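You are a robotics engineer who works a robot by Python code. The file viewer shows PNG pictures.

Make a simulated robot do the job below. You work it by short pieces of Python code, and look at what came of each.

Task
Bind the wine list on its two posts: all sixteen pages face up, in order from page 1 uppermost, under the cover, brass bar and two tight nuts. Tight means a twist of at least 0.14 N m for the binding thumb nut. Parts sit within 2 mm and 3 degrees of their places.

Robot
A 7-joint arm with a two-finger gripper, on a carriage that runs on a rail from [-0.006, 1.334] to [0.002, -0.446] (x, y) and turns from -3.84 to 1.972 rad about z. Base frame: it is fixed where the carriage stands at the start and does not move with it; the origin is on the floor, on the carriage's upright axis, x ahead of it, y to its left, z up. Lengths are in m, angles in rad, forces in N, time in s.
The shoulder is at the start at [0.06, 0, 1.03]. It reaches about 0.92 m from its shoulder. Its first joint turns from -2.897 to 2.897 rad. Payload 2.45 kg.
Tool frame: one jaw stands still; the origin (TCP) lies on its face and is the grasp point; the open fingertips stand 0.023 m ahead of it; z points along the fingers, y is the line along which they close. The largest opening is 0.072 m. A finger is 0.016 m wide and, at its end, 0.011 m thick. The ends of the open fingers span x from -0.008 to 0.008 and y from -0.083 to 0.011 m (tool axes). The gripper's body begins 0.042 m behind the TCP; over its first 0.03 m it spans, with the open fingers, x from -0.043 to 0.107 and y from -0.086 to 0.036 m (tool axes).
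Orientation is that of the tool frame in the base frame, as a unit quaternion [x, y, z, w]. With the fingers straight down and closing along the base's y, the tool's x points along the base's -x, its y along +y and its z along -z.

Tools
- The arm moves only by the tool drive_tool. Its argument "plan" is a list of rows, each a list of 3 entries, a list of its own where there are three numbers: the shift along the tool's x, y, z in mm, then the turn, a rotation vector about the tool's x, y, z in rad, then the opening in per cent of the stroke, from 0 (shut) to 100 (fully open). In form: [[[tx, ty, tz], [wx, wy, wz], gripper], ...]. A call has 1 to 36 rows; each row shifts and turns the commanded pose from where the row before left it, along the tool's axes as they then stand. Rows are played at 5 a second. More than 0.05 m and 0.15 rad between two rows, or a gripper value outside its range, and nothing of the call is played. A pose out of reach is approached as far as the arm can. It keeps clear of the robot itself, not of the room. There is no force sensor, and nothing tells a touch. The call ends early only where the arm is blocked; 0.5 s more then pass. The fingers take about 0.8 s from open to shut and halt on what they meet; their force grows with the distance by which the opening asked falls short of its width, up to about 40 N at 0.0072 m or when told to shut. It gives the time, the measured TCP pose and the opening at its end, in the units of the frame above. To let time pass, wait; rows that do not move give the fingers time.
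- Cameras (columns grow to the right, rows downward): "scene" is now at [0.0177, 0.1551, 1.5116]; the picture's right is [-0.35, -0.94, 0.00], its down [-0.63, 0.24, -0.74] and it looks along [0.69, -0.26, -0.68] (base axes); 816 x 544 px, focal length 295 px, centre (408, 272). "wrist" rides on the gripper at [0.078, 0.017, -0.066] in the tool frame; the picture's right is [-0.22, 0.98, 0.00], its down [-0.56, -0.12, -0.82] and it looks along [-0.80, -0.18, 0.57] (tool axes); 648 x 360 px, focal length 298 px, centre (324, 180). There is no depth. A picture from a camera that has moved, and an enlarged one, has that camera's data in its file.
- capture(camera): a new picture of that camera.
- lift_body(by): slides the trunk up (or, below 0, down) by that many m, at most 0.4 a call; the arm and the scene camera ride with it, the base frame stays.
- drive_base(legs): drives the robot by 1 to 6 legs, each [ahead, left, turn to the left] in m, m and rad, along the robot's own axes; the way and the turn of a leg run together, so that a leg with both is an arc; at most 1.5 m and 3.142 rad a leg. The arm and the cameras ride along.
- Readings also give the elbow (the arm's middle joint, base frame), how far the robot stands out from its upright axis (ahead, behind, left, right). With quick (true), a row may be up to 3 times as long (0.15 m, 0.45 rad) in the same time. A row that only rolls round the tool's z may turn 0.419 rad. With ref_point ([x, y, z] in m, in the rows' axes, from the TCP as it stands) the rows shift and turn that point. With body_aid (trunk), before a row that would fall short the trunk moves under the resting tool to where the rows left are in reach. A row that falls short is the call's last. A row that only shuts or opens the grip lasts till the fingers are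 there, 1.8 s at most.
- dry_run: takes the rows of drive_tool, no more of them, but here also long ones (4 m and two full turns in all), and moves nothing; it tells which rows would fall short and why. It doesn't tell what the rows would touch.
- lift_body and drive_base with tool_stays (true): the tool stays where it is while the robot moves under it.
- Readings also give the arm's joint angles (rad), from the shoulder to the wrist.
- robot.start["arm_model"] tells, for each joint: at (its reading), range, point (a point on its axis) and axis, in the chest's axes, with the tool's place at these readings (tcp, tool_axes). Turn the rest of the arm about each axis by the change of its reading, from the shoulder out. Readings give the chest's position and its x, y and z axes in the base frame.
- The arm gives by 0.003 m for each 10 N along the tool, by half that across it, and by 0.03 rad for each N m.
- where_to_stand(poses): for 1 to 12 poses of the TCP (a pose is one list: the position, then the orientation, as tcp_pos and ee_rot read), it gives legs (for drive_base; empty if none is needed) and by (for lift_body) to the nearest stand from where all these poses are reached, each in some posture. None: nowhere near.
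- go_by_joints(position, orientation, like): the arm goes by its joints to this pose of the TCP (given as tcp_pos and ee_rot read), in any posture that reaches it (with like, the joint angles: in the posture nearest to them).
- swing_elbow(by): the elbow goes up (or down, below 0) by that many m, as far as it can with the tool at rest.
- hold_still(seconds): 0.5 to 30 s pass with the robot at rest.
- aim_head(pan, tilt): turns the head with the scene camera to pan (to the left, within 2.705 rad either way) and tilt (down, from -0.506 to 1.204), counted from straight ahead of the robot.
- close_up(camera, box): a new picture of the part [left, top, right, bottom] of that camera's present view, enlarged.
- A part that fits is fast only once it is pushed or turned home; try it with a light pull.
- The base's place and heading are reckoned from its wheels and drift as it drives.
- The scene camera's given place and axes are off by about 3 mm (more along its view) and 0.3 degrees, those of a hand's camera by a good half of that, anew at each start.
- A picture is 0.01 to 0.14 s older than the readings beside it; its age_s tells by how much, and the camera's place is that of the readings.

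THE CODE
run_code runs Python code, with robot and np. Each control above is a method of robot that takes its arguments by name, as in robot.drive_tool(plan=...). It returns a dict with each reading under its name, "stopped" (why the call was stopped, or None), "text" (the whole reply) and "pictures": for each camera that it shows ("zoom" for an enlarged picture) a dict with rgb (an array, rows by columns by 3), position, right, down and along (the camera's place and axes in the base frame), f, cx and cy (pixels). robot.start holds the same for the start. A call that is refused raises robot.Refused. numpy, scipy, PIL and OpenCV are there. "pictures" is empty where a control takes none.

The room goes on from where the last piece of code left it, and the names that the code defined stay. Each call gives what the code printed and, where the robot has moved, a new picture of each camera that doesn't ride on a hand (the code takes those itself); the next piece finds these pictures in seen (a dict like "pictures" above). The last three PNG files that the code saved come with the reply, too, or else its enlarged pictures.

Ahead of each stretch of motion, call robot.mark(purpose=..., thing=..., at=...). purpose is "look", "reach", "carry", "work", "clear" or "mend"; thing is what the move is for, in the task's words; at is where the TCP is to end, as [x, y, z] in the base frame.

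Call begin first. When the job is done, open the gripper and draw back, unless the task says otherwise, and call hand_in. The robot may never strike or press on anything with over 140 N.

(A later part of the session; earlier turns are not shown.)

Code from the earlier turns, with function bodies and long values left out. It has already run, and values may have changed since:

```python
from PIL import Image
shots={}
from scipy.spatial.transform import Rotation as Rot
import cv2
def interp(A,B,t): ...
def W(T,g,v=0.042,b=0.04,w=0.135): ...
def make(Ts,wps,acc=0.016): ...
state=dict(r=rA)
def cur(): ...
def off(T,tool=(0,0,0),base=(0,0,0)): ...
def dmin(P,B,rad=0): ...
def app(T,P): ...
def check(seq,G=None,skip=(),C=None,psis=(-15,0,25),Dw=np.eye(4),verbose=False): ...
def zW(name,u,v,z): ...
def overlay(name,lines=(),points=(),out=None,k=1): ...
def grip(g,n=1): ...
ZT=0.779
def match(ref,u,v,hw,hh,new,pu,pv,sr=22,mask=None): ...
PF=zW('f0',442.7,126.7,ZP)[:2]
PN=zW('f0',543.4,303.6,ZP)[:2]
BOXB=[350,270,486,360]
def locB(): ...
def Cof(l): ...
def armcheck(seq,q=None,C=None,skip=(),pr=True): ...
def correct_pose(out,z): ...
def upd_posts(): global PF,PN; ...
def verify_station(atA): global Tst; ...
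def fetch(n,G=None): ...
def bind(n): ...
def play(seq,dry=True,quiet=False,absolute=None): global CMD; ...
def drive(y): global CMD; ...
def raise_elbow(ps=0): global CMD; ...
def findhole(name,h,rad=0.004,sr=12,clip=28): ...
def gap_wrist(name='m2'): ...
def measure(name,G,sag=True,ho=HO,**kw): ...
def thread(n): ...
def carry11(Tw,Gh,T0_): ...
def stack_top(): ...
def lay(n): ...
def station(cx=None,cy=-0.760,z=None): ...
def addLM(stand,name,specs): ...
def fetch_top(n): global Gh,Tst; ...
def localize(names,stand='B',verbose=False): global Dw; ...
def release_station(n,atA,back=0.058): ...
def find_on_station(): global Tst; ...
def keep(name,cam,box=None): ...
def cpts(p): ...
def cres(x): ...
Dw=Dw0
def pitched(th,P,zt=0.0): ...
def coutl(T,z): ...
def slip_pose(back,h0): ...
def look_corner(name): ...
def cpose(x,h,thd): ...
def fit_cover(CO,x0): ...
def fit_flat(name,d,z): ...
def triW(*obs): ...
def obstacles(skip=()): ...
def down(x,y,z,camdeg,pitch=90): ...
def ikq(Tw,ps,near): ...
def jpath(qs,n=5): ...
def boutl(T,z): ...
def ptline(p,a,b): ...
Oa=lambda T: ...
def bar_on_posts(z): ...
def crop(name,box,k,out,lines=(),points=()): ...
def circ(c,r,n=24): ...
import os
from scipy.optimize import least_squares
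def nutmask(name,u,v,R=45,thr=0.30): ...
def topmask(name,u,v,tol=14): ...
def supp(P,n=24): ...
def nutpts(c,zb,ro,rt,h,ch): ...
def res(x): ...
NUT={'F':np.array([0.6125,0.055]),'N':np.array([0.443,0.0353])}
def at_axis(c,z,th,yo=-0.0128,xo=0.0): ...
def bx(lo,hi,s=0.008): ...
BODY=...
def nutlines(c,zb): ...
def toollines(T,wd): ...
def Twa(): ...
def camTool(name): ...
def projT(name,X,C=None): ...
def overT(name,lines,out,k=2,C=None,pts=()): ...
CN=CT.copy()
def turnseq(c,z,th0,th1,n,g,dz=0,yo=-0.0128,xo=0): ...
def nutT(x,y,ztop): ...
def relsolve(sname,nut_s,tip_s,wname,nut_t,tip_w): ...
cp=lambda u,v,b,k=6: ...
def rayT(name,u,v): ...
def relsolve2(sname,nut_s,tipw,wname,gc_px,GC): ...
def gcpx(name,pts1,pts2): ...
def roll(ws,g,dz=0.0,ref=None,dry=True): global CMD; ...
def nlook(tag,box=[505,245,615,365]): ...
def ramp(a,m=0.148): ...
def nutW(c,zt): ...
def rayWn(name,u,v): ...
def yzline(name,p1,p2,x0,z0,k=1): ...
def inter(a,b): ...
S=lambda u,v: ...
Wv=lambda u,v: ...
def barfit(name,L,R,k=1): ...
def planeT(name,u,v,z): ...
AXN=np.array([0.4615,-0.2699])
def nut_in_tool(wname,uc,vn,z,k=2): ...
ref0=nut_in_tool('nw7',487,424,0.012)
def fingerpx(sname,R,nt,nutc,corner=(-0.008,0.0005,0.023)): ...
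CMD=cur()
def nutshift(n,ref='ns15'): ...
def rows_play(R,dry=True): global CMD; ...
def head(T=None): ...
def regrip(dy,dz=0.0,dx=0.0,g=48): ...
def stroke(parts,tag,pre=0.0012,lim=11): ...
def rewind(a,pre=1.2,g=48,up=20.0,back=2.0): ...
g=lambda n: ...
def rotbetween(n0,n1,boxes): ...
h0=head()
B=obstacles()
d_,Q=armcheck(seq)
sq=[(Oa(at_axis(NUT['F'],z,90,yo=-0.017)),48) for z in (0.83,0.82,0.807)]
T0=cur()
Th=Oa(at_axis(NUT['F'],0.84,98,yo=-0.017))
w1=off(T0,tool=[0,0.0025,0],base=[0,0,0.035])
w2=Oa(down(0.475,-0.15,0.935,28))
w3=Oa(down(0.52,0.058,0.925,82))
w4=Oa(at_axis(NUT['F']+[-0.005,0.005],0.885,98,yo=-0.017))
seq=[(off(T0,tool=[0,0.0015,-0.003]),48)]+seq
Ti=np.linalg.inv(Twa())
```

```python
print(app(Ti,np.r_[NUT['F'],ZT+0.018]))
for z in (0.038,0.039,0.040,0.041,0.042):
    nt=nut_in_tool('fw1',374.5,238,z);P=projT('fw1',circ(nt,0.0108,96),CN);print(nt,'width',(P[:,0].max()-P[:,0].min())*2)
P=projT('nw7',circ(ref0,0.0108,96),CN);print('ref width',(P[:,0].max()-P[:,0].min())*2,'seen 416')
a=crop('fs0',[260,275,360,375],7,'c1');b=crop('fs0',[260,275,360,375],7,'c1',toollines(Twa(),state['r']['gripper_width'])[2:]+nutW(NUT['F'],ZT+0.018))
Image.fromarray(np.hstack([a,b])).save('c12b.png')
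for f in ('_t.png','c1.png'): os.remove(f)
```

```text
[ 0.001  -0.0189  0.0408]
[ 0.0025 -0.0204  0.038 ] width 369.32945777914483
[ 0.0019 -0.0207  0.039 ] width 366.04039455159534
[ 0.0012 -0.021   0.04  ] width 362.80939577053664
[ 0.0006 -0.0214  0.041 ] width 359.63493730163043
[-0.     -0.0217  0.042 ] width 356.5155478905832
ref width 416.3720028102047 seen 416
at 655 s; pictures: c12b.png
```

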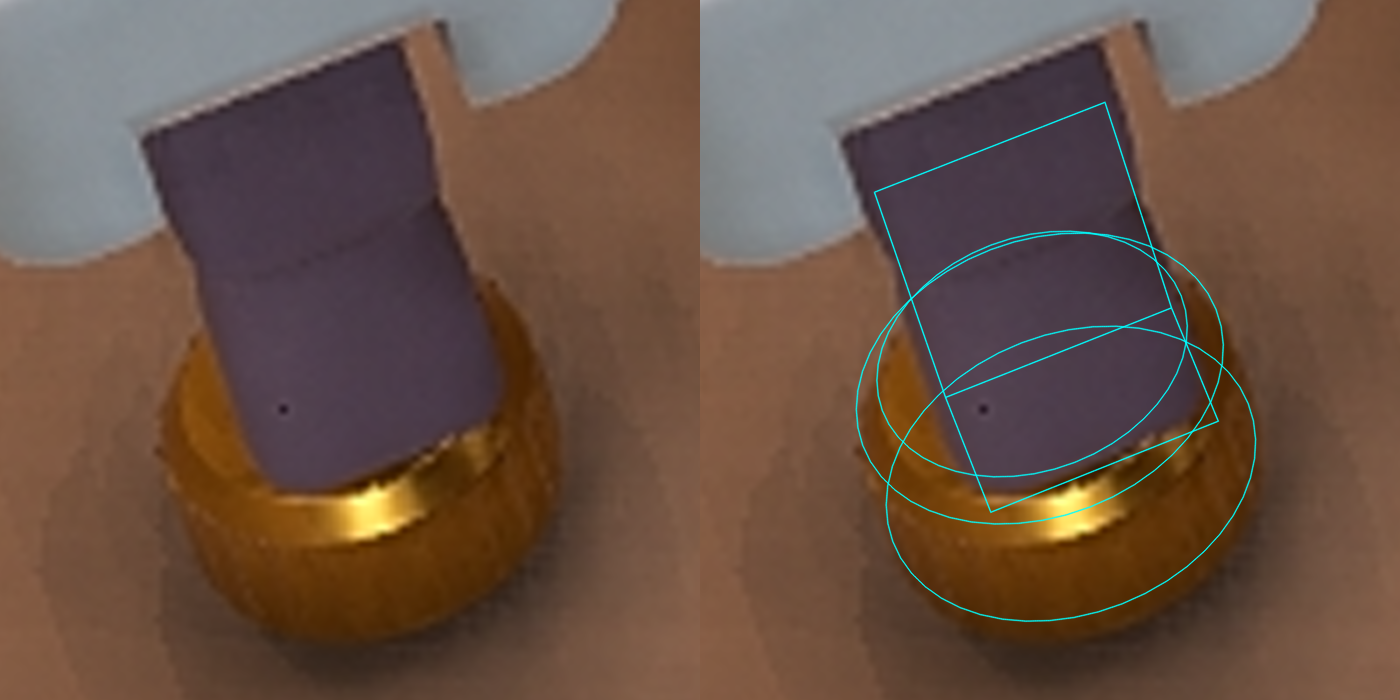

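```python
T0=cur()
T1=off(T0,tool=[0.0006,-0.0055,0.012]);T2=off(T0,tool=[0.0007,-0.0063,0.029])
seq=make(T0,[W(T1,48,v=0.01,b=0.004),W(T2,48,v=0.01)]);print(len(seq));play(seq)
keep('fs1','scene',[270,280,406,370]);keep('fw2','wrist',[225,65,405,165])
overT('fw2',nutT(0.0003,-0.0145,0.011),'nw7o',C=CN)
a=crop('fs1',[260,235,370,345],7,'c1');Image.fromarray(a).save('c12b.png')
for f in ('_t.png','c1.png'): os.remove(f)
```

```text
4
t=656.5 tcp=[0.623  0.0543 0.8122] w=0.0346 q=[-0.22  1.01  0.23  1.45 -0.52  0.83  1.8 ] psi=11 chest=[ 0.0006 -0.1554  1.0302] stop=None err_mm=[-0.2 -0.1  2.5] rot_mrad=[ 0.  -0.  -2.8]
at 656 s; pictures: scene, nw7o.png, c12b.png
```

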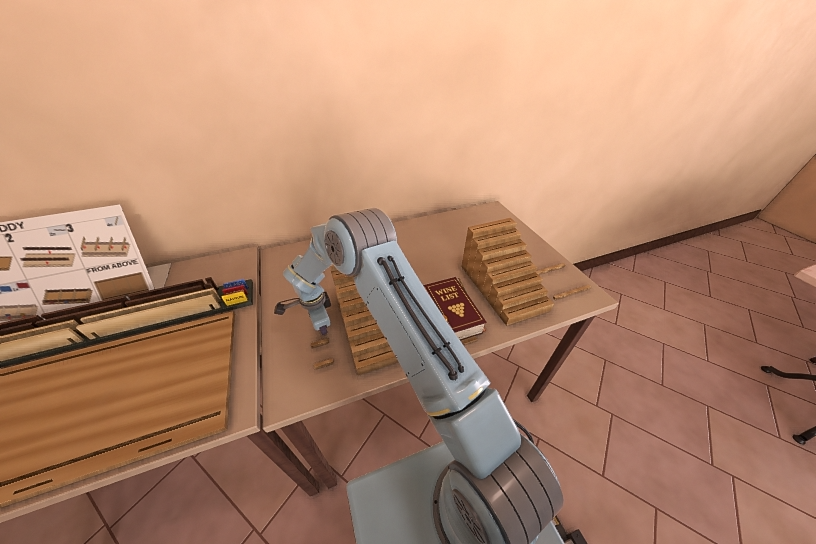

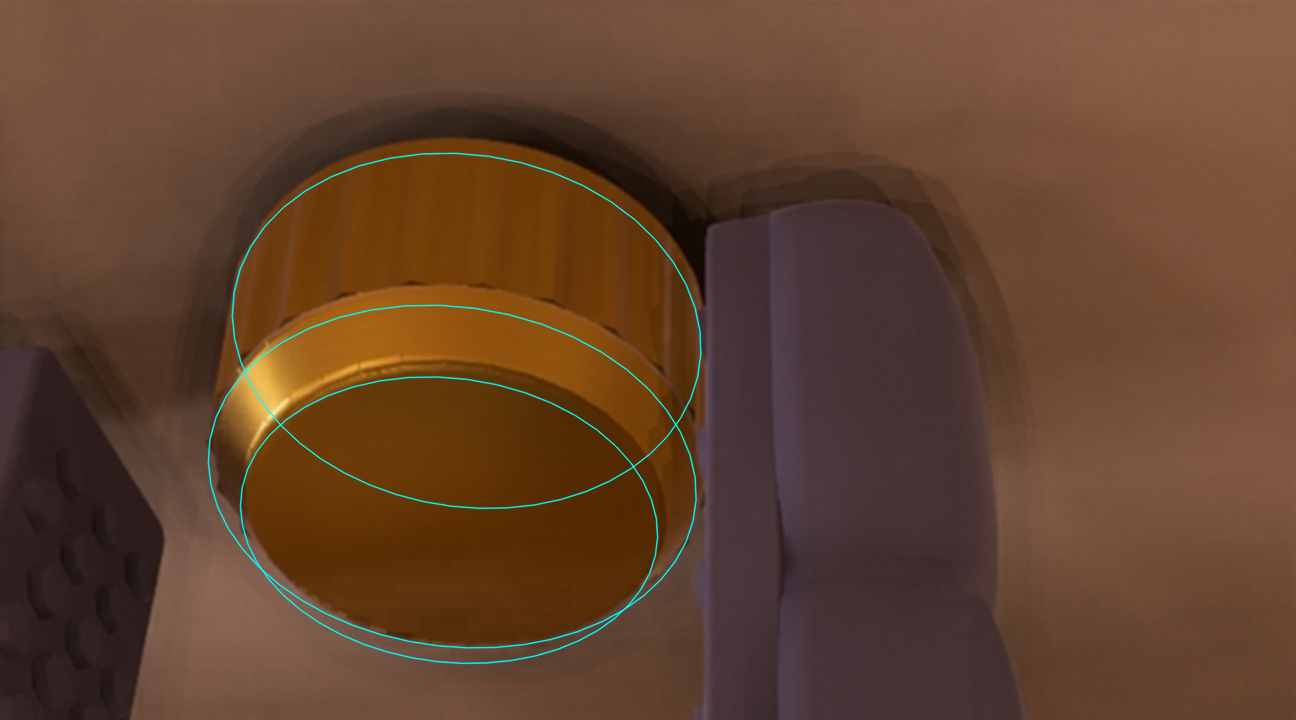

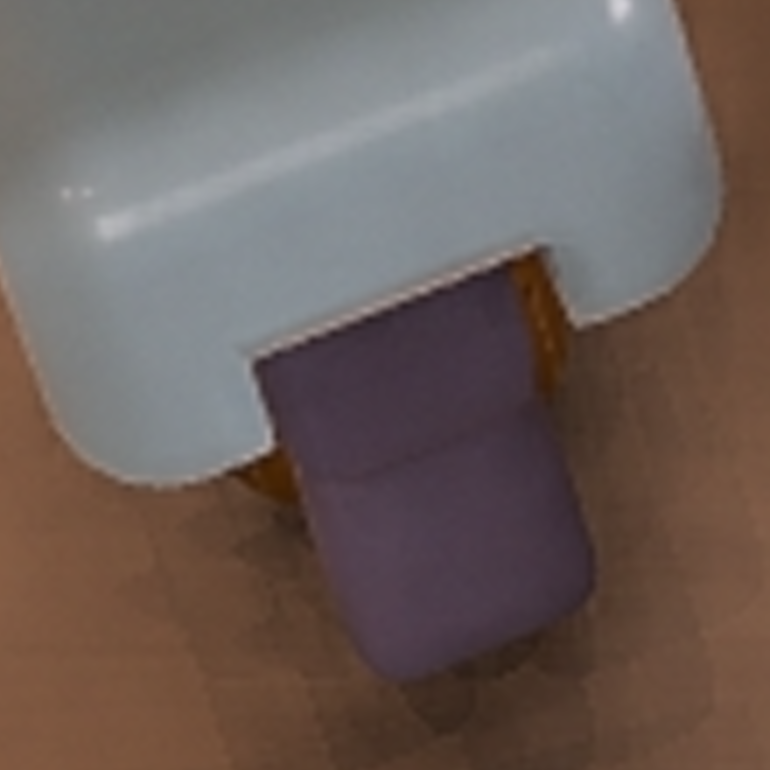

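```python
grip(0);CMD=interp(CMD,cur(),0.25)
keep('fw3','wrist',[225,65,405,165])
T0=cur();NT=np.array([0.0003,-0.0125,0.0125])
THF=358
Tp=at_axis(PF+(AXN-PN),0.9035,THF,yo=NT[1],xo=NT[0])
w1=off(T0,base=[-0.004,0.003,0.075]);w1[:3,:3]=down(0,0,0,100)[:3,:3]
w2=Oa(at_axis([0.585,0.055],0.968,130));w3=Oa(at_axis([0.565,-0.10],0.975,235));w4=Oa(at_axis([0.578,-0.245],0.96,335));w5=off(Tp,base=[0,0,0.018])
seq=make(T0,[W(w1,0,v=0.025,b=0.025),W(w2,0,b=0.04,w=0.145),W(w3,0,b=0.04,w=0.145),W(w4,0,b=0.03,w=0.145),W(w5,0,v=0.025,b=0.01,w=0.145),W(Tp,0,v=0.012)])
check([(T,34) for T,g_ in seq],Dw=Dw,psis=(20,));d_,Q=armcheck(seq);print(Q[-1])
B=obstacles();print('nut clearance',min((dmin(app(Dw@T,circ([0,-0.0125,0.031],0.013)),B) for T,g_ in seq[2:]),key=lambda v:v[0]))
for T,g_ in seq: print(T[:3,3].round(3),round(np.degrees(head(T))%360),end=' | ')
overT('fw3',nutT(*NT),'nw7o',C=CN)
```

```text
t=657.2 tcp=[0.6229 0.0542 0.8123] w=0.0247 q=[-0.22  1.01  0.23  1.45 -0.52  0.83  1.8 ] psi=11 chest=[ 0.0006 -0.1554  1.0302] stop=None
37 rows {'body': (0.019, 'stepL5', 0), 'fingers': (0.0234, 'blk2', 0), 'wrist': (0.0151, 'stepL6', 0), 'joint': (-0.1149, None, 34), 'arm': (0.0438, 'stepL6', 0)}
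arm {'upper': (0.31, 'stepL4', 0), 'elbow': (0.29, 'stepL4', 0), 'fore': (0.052, 'stepL6', 0), 'wrist': (0.017, 'stepL6', 0)} joint margin 0.07 psi 11 -> 45
[ 0.8534  0.9871  1.0024  1.717  -1.3004  1.196  -2.9182]
nut clearance (np.float64(0.017408317492786925), 'post2')
[0.622 0.055 0.827] 98 | [0.621 0.056 0.852] 99 | [0.619 0.057 0.877] 100 | [0.615 0.058 0.901] 105 | [0.608 0.059 0.922] 113 | [0.601 0.06  0.945] 121 | [0.594 0.058 0.963] 129 | [0.59  0.05  0.969] 138 | [0.587 0.038 0.97 ] 146 | [0.584 0.025 0.97 ] 154 | [0.581 0.013 0.971] 162 | [0.577 0.001 0.972] 170 | [ 0.574 -0.011  0.972] 179 | [ 0.571 -0.023  0.973] 187 | [ 0.568 -0.036  0.973] 195 | [ 0.565 -0.048  0.974] 203 | [ 0.562 -0.06   0.974] 212 | [ 0.558 -0.072  0.975] 220 | [ 0.555 -0.085  0.975] 228 | [ 0.554 -0.097  0.975] 236 | [ 0.554 -0.11   0.974] 245 | [ 0.556 -0.124  0.973] 253 | [ 0.557 -0.137  0.972] 261 | [ 0.559 -0.151  0.971] 269 | [ 0.56  -0.164  0.97 ] 277 | [ 0.562 -0.178  0.968] 286 | [ 0.563 -0.191  0.967] 294 | [ 0.565 -0.205  0.966] 302 | [ 0.566 -0.218  0.965] 310 | [ 0.568 -0.232  0.963] 319 | [ 0.569 -0.245  0.962] 327 | [ 0.571 -0.258  0.959] 335 | [ 0.574 -0.267  0.947] 343 | [ 0.578 -0.275  0.933] 351 | [ 0.58  -0.281  0.924] 356 | [ 0.581 -0.283  0.913] 358 | [ 0.581 -0.283  0.904] 358 |
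at 657 s; pictures: scene, nw7o.png
```

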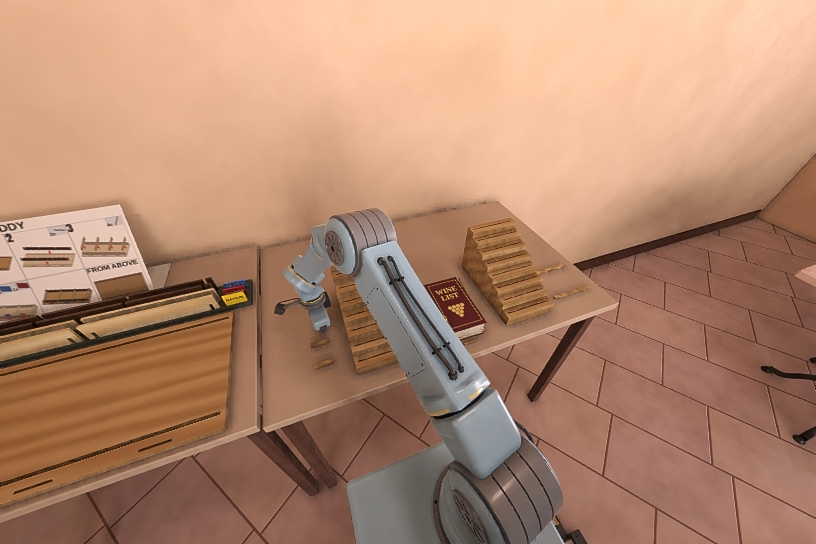

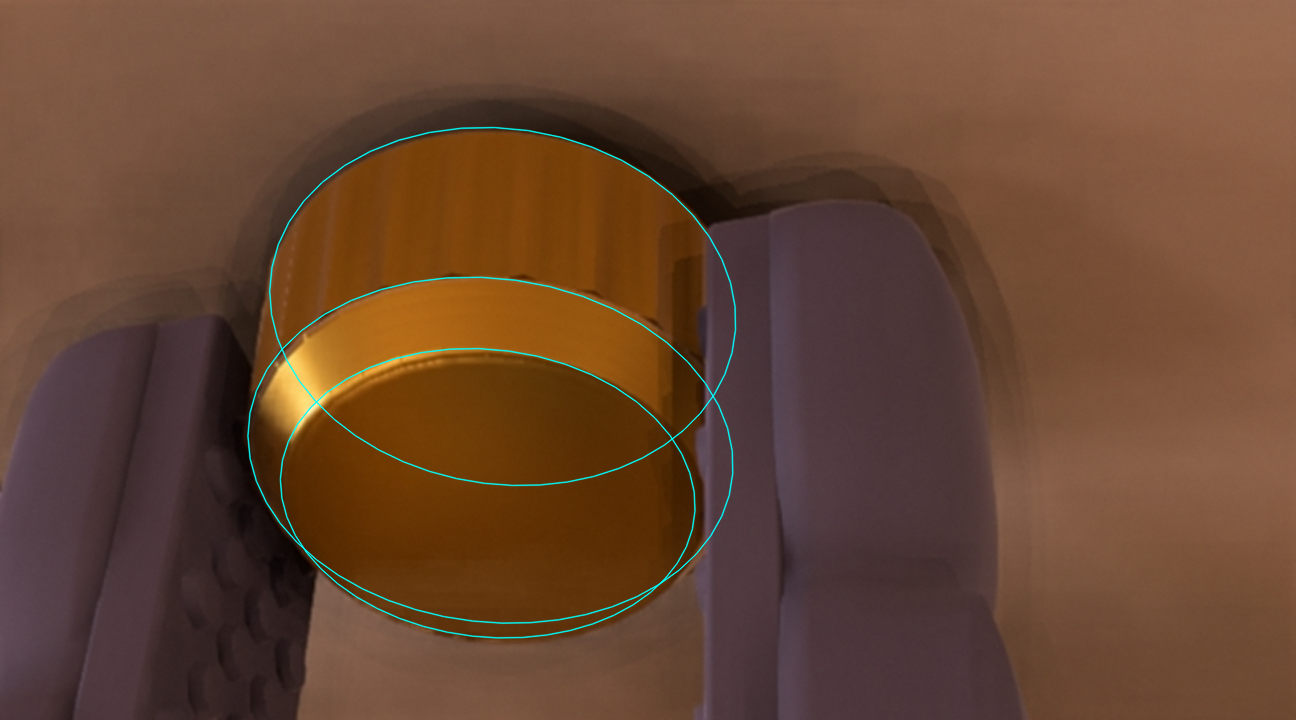

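```python
THF=354
Tp=at_axis(PF+(AXN-PN),0.9035,THF,yo=NT[1],xo=NT[0])
w1=off(T0,base=[-0.004,0.003,0.07]);w1[:3,:3]=down(0,0,0,103)[:3,:3]
w2=Oa(at_axis([0.585,0.055],0.966,132));w3=Oa(at_axis([0.565,-0.10],0.972,235));w4=Oa(at_axis([0.578,-0.245],0.958,331));w5=off(Tp,base=[0,0,0.018])
seq=make(T0,[W(w1,0,v=0.027,b=0.025),W(w2,0,b=0.04,w=0.143),W(w3,0,b=0.04,w=0.143),W(w4,0,b=0.03,w=0.143),W(w5,0,v=0.025,b=0.01,w=0.143),W(Tp,0,v=0.012)])
check([(T,34) for T,g_ in seq],Dw=Dw,psis=(20,));d_,Q=armcheck(seq);print(Q[-1])
assert d_>0.012
robot.mark(purpose='carry',thing='nut',at=[float(v) for v in off(Tp,base=[0,0,-0.025])[:3,3]])
play(seq)
locB();keep('fs3','scene',BOXB);keep('fw5','wrist');keep('fw7','wrist',[225,55,405,155])
overT('fw7',nutT(*NT),'nw7o',C=CN)
a=crop('fs3',[405,45,515,165],6,'c1');b=crop('fs3',[405,45,515,165],6,'c1',[app(Twa(),L) for L in nutT(*NT)]+[circ(np.r_[PF,0.8555],0.0019)])
Image.fromarray(np.hstack([a,b])).save('c12b.png')
for f in ('_t.png','c1.png'): os.remove(f)
Image.fromarray(shots['fs3']['rgb']).save('a1.png')
```

```text
36 rows {'body': (0.0189, 'stepL5', 0), 'fingers': (0.0233, 'blk2', 0), 'wrist': (0.0151, 'stepL6', 0), 'joint': (-0.1088, None, 34), 'arm': (0.0437, 'stepL6', 0)}
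arm {'upper': (0.31, 'stepL4', 0), 'elbow': (0.29, 'stepL4', 0), 'fore': (0.052, 'stepL6', 0), 'wrist': (0.017, 'stepL6', 0)} joint margin 0.14 psi 11 -> 45
[ 0.8521  0.9823  0.9966  1.7205 -1.2932  1.189  -2.8481]
t=664.9 tcp=[ 0.5786 -0.2824  0.9013] w=0.0247 q=[ 0.85  0.97  0.98  1.73 -1.28  1.17 -2.84] psi=44 chest=[ 0.0006 -0.1554  1.0299] stop=None err_mm=[-1.6  0.1 -2.2] rot_mrad=[-0.1 -2.  -3.3]
loc n=12 D=[-0.96 -0.5   0.31  0.33] maxres=0.80
at 665 s; pictures: scene, nw7o.png, c12b.png, a1.png
```

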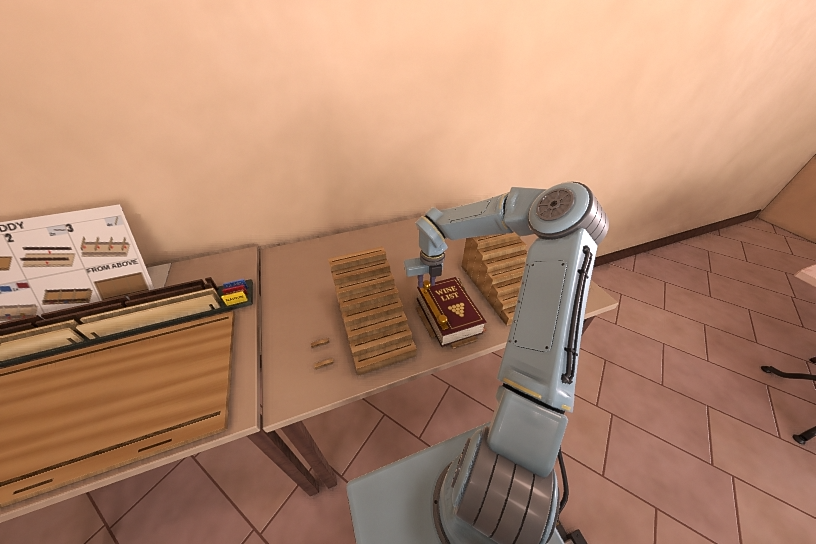

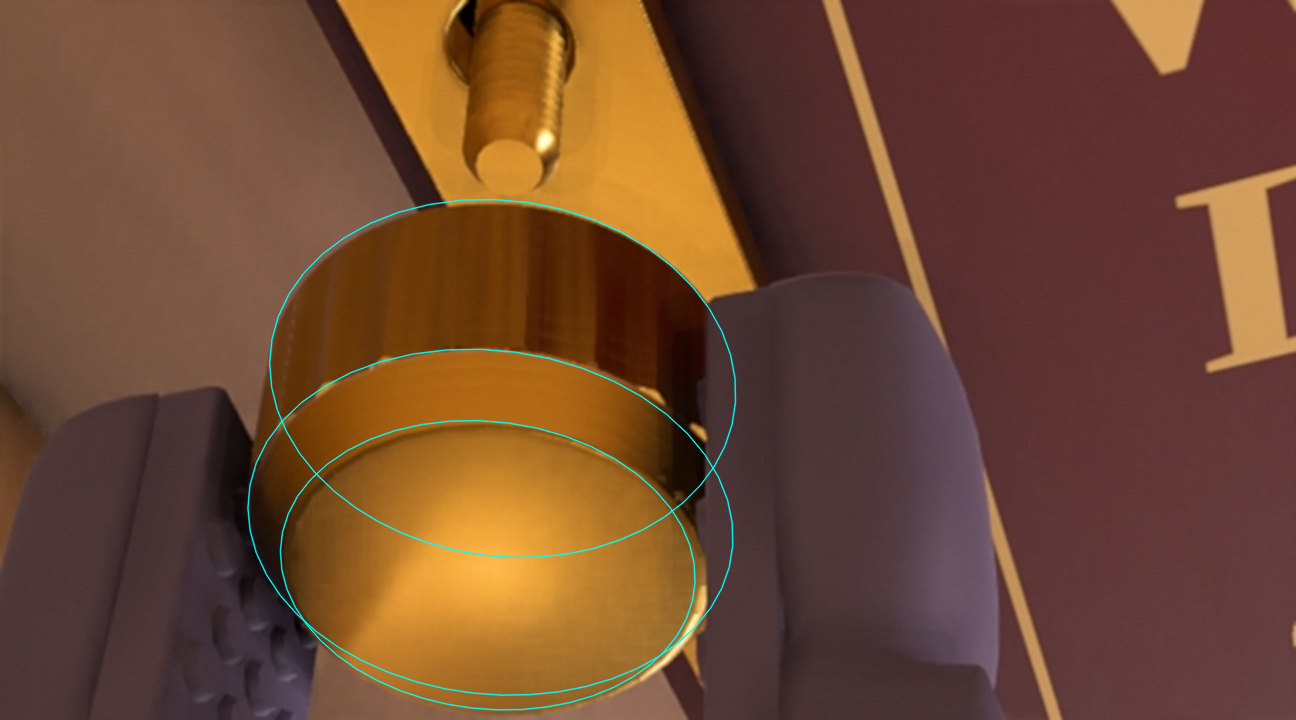

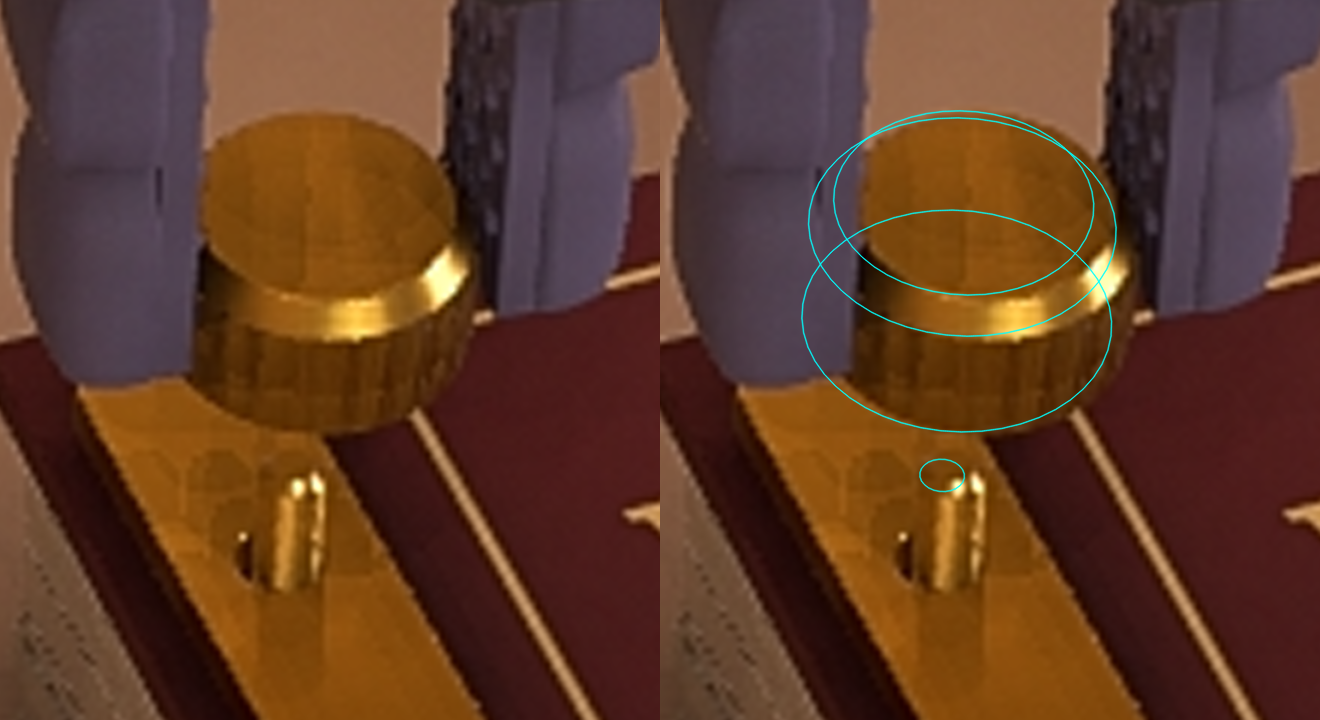

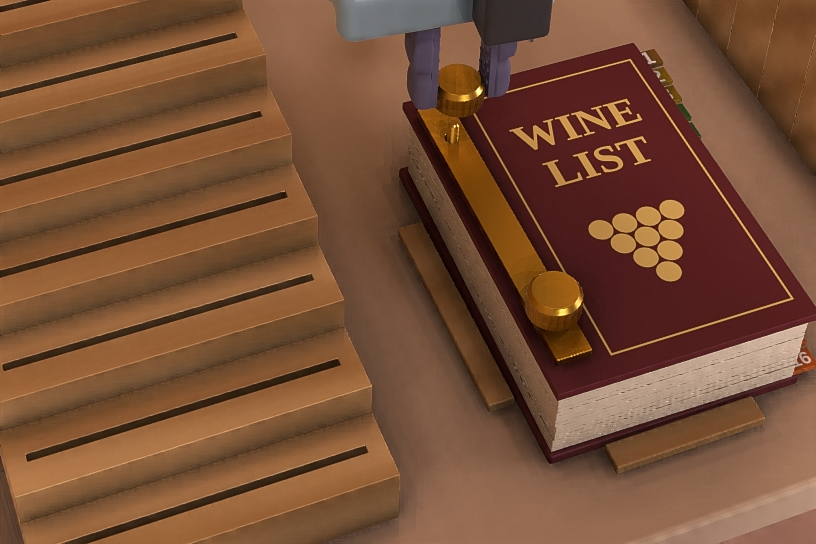

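```python
NT=nut_in_tool('fw7',493,424,0.0122);print(NT)
d=relsolve('fs3',cp(328.5,205.5,(405,45)),cp(292,469,(405,45)),'fw7',NT,cp(510,166,(0,0),2))
T=Twa();Rw=T[:3,:3]
c,dd=rayT('fw7',*cp(1176,198,(0,0),2));cw=Rw@(c-NT)-d;dw=Rw@dd;GCF=cw+dw*(-0.0165-cw[2])/dw[2];print('L corner rel tip',GCF)
TIPF=zW('fs3',*cp(292,469,(405,45)),0.8554);print(TIPF)
T0=cur()
T1=off(T0,base=[d[0],d[1],d[2]+0.0192])
seq=make(T0,[W(T1,0,v=0.006)]);print(len(seq));play(seq)
locB();keep('fs4','scene',BOXB);keep('fw8','wrist',[225,55,441,175])
a=crop('fs4',[405,55,515,175],6,'c1');b=crop('fs4',[405,55,515,175],6,'c1',nutW(TIPF,TIPF[2]+0.0192)+[circ(TIPF,0.0019)])
Image.fromarray(np.hstack([a,b])).save('c12b.png')
for f in ('_t.png','c1.png'): os.remove(f)
overT('fw8',nutT(*NT),'nw7o',C=CN,pts=[NT+Twa()[:3,:3].T@(np.array([0,0,-0.0192])+GCF)])
```

```text
[ 0.0003 -0.0122  0.0122]
tip - nut top (mm) [  1.62   0.62 -33.12] res [ 0.45  0.04 -0.27 -0.02] nut top [ 0.5809 -0.2695  0.8884] tip [ 0.5825 -0.2689  0.8553]
L corner rel tip [-0.0283 -0.0381 -0.0165]
[ 0.5826 -0.2684  0.8554]
3
t=665.8 tcp=[ 0.5806 -0.2825  0.8884] w=0.0247 q=[ 0.84  1.    0.98  1.73 -1.31  1.16 -2.81] psi=45 chest=[ 0.0007 -0.1554  1.0299] stop=None err_mm=[ 0.4 -0.7  1. ] rot_mrad=[-2.   0.1 -0. ]
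loc n=12 D=[-1.03 -0.42  0.07  0.3 ] maxres=0.72
at 666 s; pictures: scene, c12b.png, nw7o.png
```

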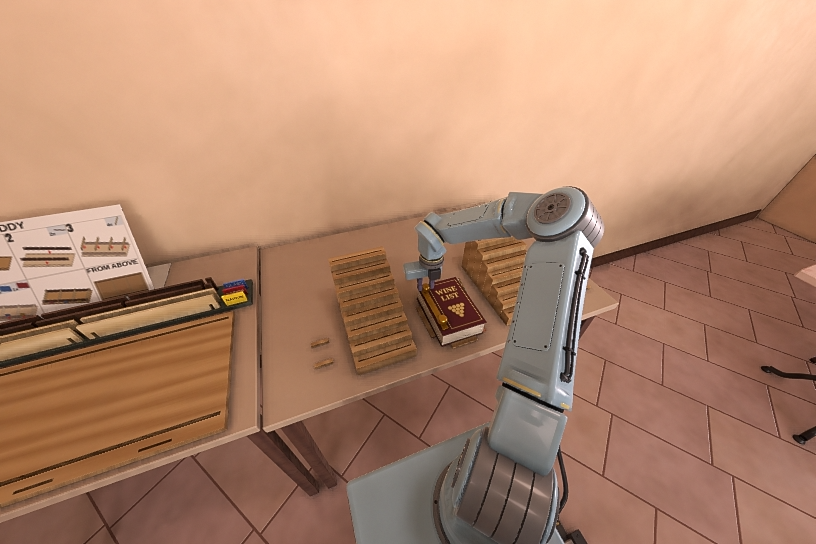

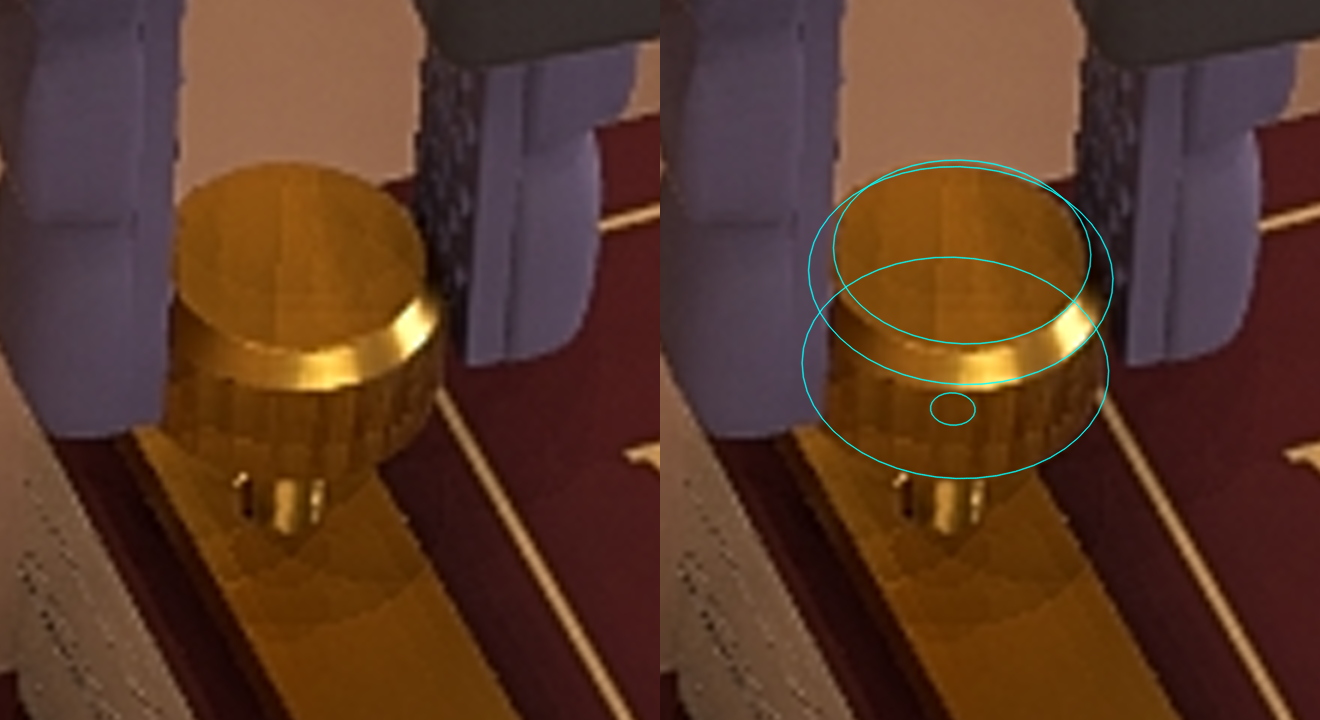

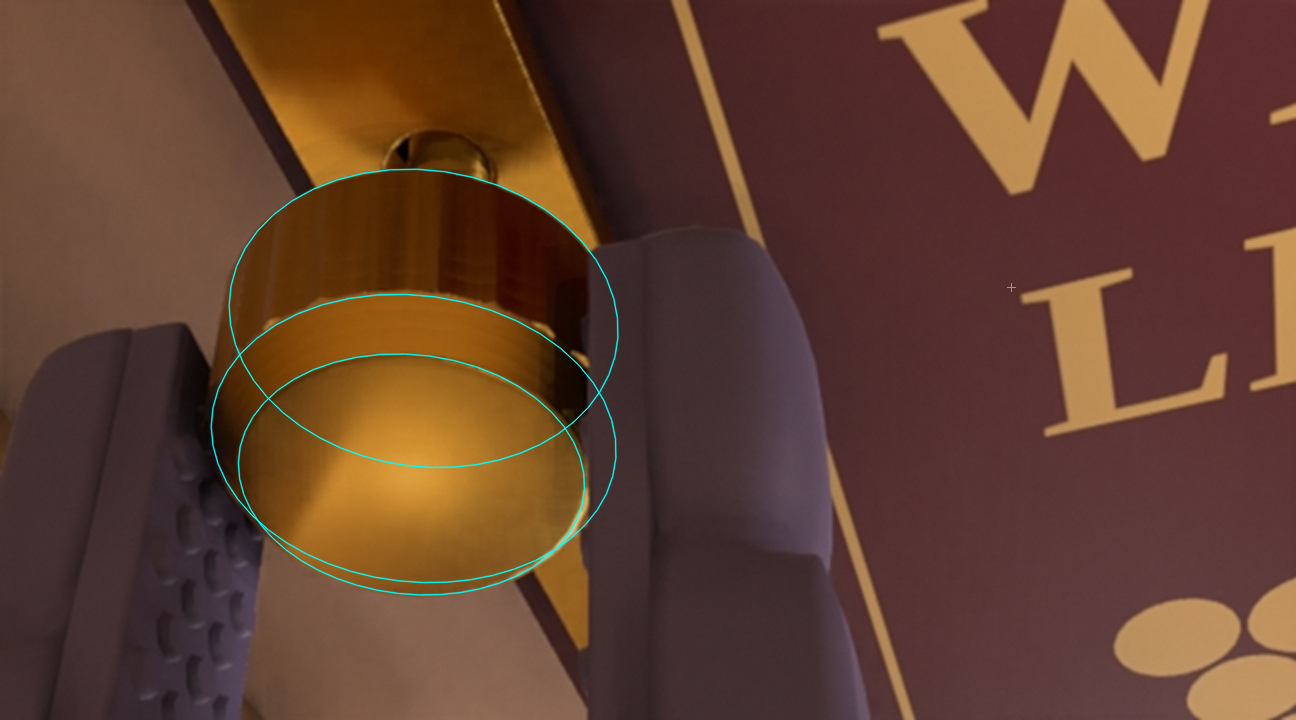

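```python
d=relsolve2('fs4',cp(298.5,255,(405,55)),TIPF,'fw8',cp(1020,294,(0,0),2),GCF)
assert np.hypot(d[0],d[1])<0.0015
T0=cur()
T1=off(T0,base=[d[0],d[1],d[2]+0.0106-0.002])
seq=make(T0,[W(off(T0,base=[d[0],d[1],-0.002]),0,v=0.003,b=0.0005),W(T1,0,v=0.003)]);print(len(seq));play(seq)
keep('fs5','scene',BOXB);keep('fw9','wrist',[225,55,441,175])
a=crop('fs5',[405,65,515,185],6,'c1');b=crop('fs5',[405,65,515,185],6,'c1',nutW(TIPF,TIPF[2]+0.0106)+[circ(TIPF,0.0019)])
Image.fromarray(np.hstack([a,b])).save('c12b.png')
for f in ('_t.png','c1.png'): os.remove(f)
overT('fw9',nutT(*NT),'nw7o',C=CN,pts=[NT+Twa()[:3,:3].T@(np.array([0,0,-0.0106])+GCF)])
print(state['r']['text'])
```

```text
tip - nut top (mm) [ -0.28  -0.45 -18.46] res [-0.28  0.07 -0.19 -0.02]
4
t=666.9 tcp=[ 0.582  -0.2829  0.8812] w=0.0247 q=[ 0.84  1.02  0.97  1.73 -1.32  1.14 -2.8 ] psi=44 chest=[ 0.0004 -0.1553  1.03  ] stop=None err_mm=[1.7 0.  2.7] rot_mrad=[0. 0. 0.]
time_s: 666.9
tcp_pos: [0.582, -0.2829, 0.8812]
ee_rot: [0.999, -0.054, 0.001, 0.001]
gripper_width: 0.0247
joint angles: [0.838, 1.016, 0.967, 1.73, -1.318, 1.145, -2.803]
elbow: [0.3243, -0.3991, 1.2285]
joints allow a turn about the tool's z of: [6.283, -0.175]
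trunk travel left (down, up): [-0.513, 0.077]
robot x, y, heading: [-0.0029, -0.1526, 0.002]
stands out: [0.684, 0.228, 1.7, 0.501]
chest position: [0.0004, -0.1553, 1.03]
chest axes: [[1.0, 0.0028, 0.0003], [-0.0028, 1.0, -0.0001], [-0.0003, 0.0001, 1.0]]
head pan, tilt: [-0.363, 0.744]
at 667 s; pictures: scene, c12b.png, nw7o.png
```

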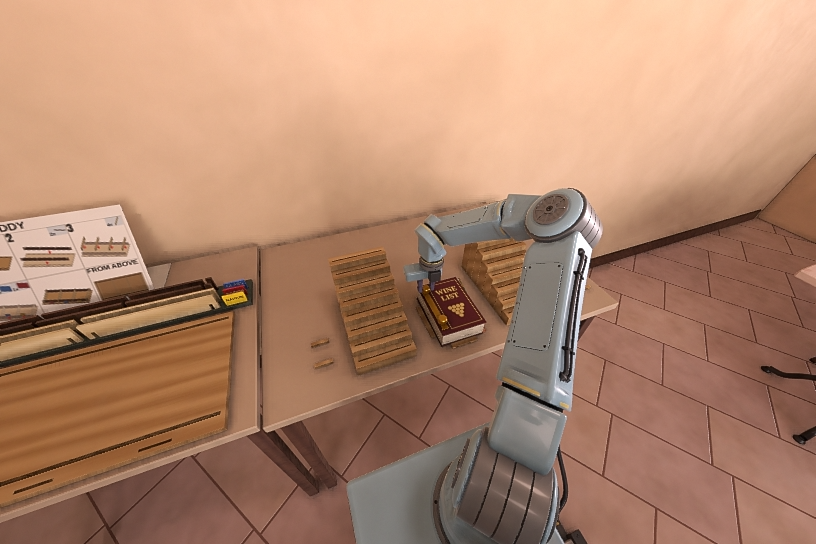

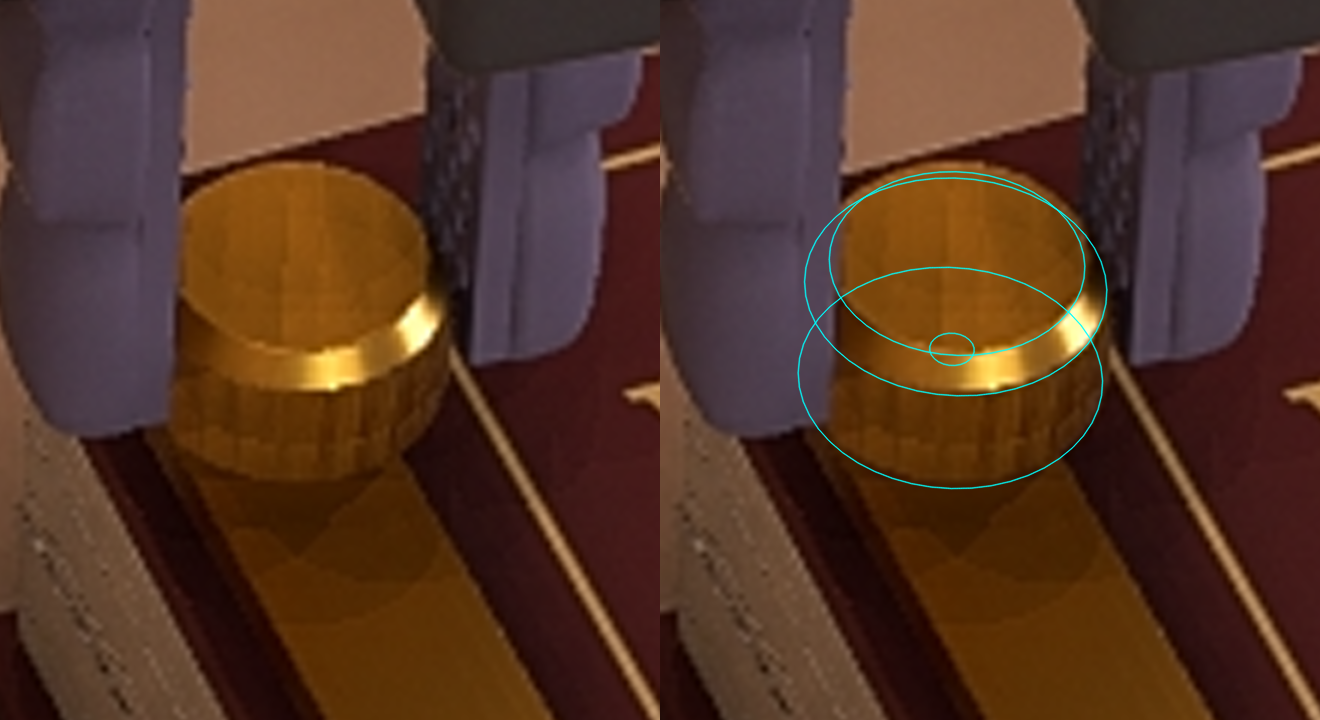

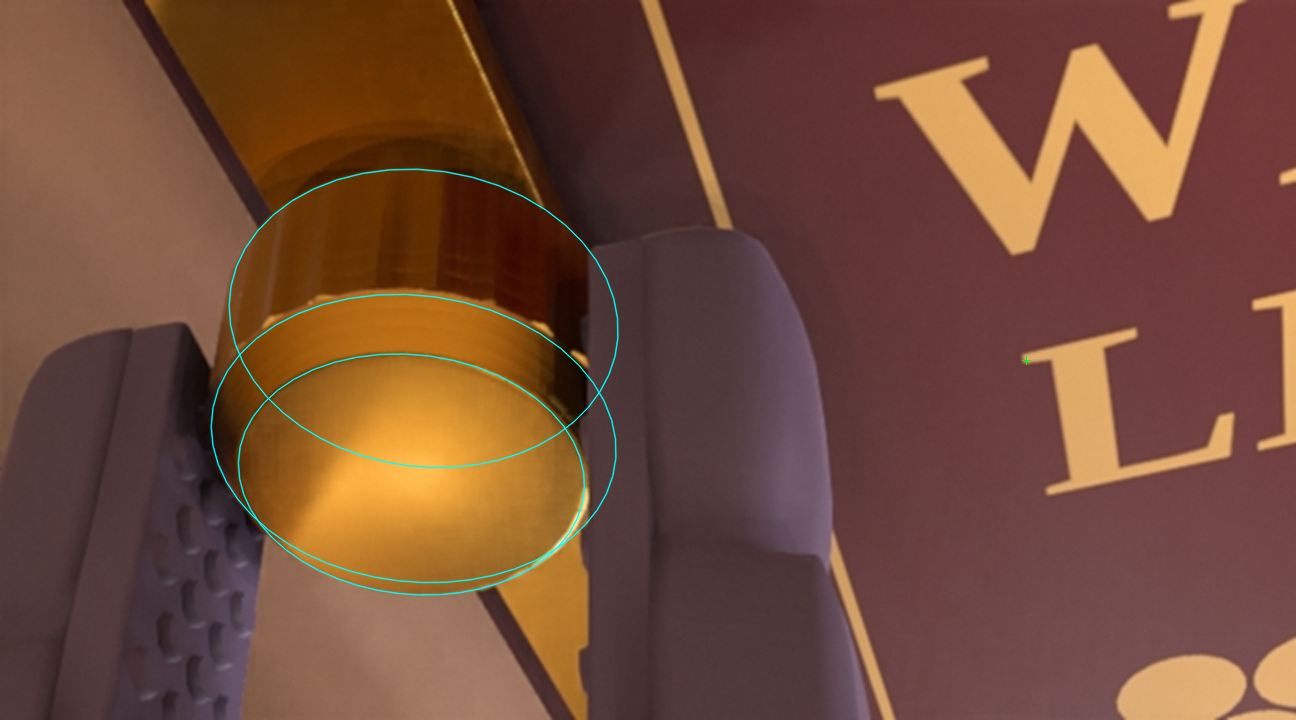

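```python
AF=np.radians(236)
sq=turnseq(PF,0.872,354,118,16,0);check(sq,Dw=Dw,psis=(20,));d_,Q=armcheck(sq);print(Q[-1])
assert d_>0.02
robot.mark(purpose='work',thing='nut',at=[float(v) for v in at_axis(PF+(AXN-PN),0.879,118)[:3,3]])
print(app(cur(),NT));keep('u0','wrist',[225,65,405,165])
roll(ramp(AF),0,dz=0.0003)
keep('u1','wrist',[225,65,405,165]);keep('fs6','scene',BOXB)
Image.fromarray(np.vstack([shots['u0']['rgb'],shots['u1']['rgb']])).resize((972,1080),Image.BICUBIC).save('a2.png')
Image.fromarray(shots['fs6']['rgb']).save('a1.png')
```

```text
16 rows {'body': (0.0149, 'stepL5', 1), 'fingers': (0.0, 'post2', 0), 'wrist': (0.0587, 'stepL6', 13), 'joint': (0.2245, None, 0), 'arm': (0.0961, 'stepL6', 13)}
arm {'upper': (0.317, 'stack', 0), 'elbow': (0.321, 'stack', 0), 'fore': (0.104, 'stepL6', 13), 'wrist': (0.056, 'stepL5', 11)} joint margin 0.47 psi 43 -> 16
[ 0.4607  0.8262  0.387   1.7006 -0.6569  0.8181  1.028 ]
[ 0.5836 -0.2708  0.869 ]
t=673.1 tcp=[ 0.5926 -0.2646  0.8806] w=0.0247 q=[ 0.45  0.81  0.37  1.69 -0.63  0.84  0.99] psi=15 chest=[ 0.0003 -0.1555  1.0296] stop=None
heading 117.9 lag mrad 1.5 axis pt [ 0.5817 -0.27    0.8684] tilt [-0.0051  0.0031]
at 673 s; pictures: scene, a2.png, a1.png
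```

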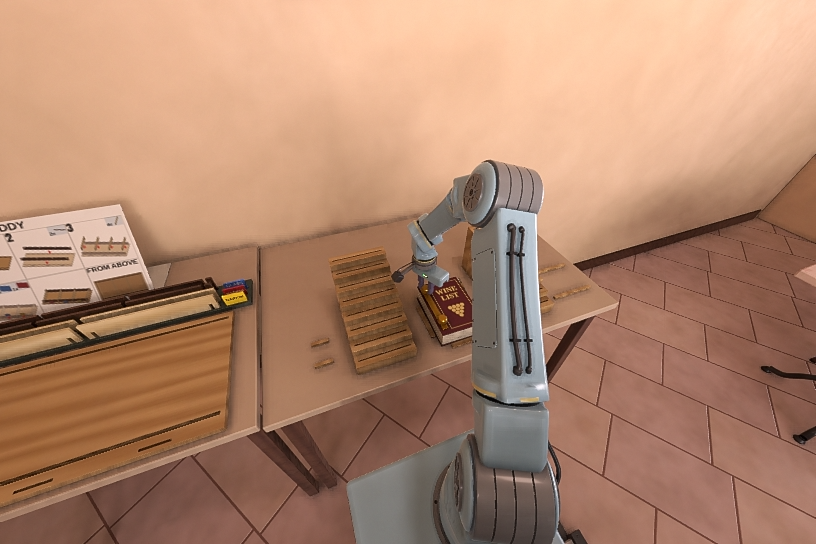

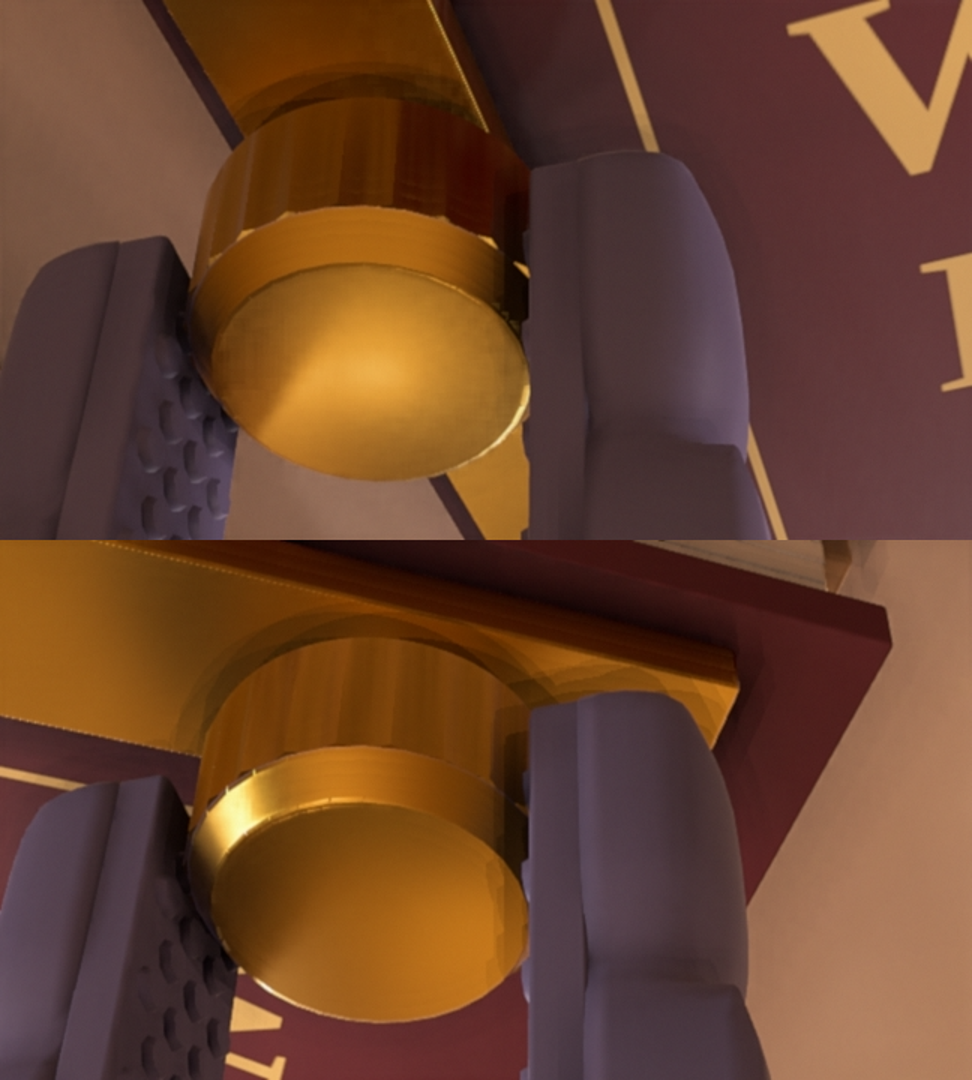

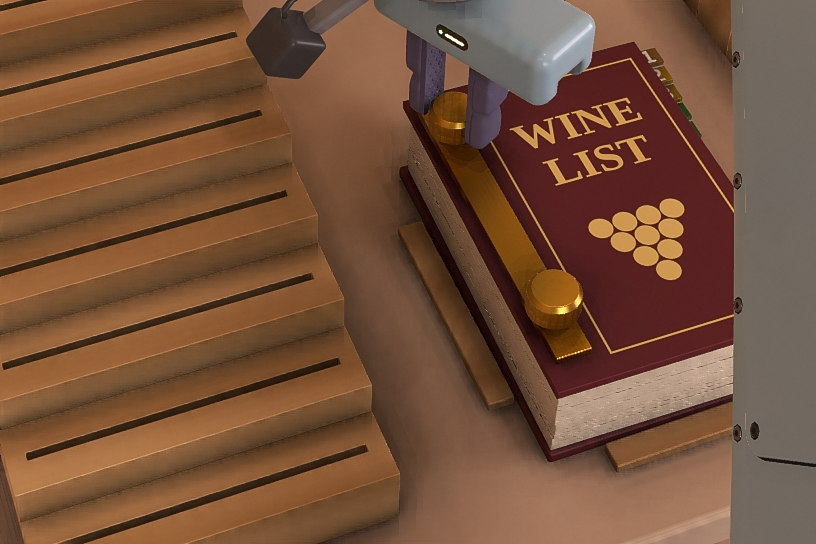

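```python
robot.mark(purpose='work',thing='nut',at=[float(v) for v in at_axis(PF+(AXN-PN),0.878,354)[:3,3]])
rewind(AF,pre=0.0,up=19,back=1.5)
print(app(cur(),NT))
keep('u2','wrist',[225,65,405,165]);keep('fs7','scene',BOXB)
overT('u2',nutT(0.0003,-0.0132,0.010),'nw7o',C=CN)
def nutshiftF(n,ref='fs5'):
    m=match(ref,456,118,16,18,n,456,119);g=match(ref,530,140,22,16,n,530,140);print(n,np.round(m,2),np.round(g,2),'down mm',round(((m[1]-118)-(g[1]-140))/1.41,2))
nutshiftF('fs7')
ims=[crop(n,[405,65,515,185],6,'c1') for n in ('fs5','fs7')]
Image.fromarray(np.hstack(ims)).save('c12b.png')
for f in ('_t.png','c1.png'): os.remove(f)
```

```text
t=678.1 tcp=[ 0.5807 -0.2836  0.8779] w=0.0348 q=[ 0.84  1.02  0.97  1.73 -1.33  1.15 -2.8 ] psi=45 chest=[ 0.0007 -0.1557  1.0292] stop=None
[ 0.5823 -0.2715  0.8657]
fs7 [456.03 116.98   0.98] [530.06 138.14   1.  ] down mm 0.6
at 678 s; pictures: scene, nw7o.png, c12b.png
```

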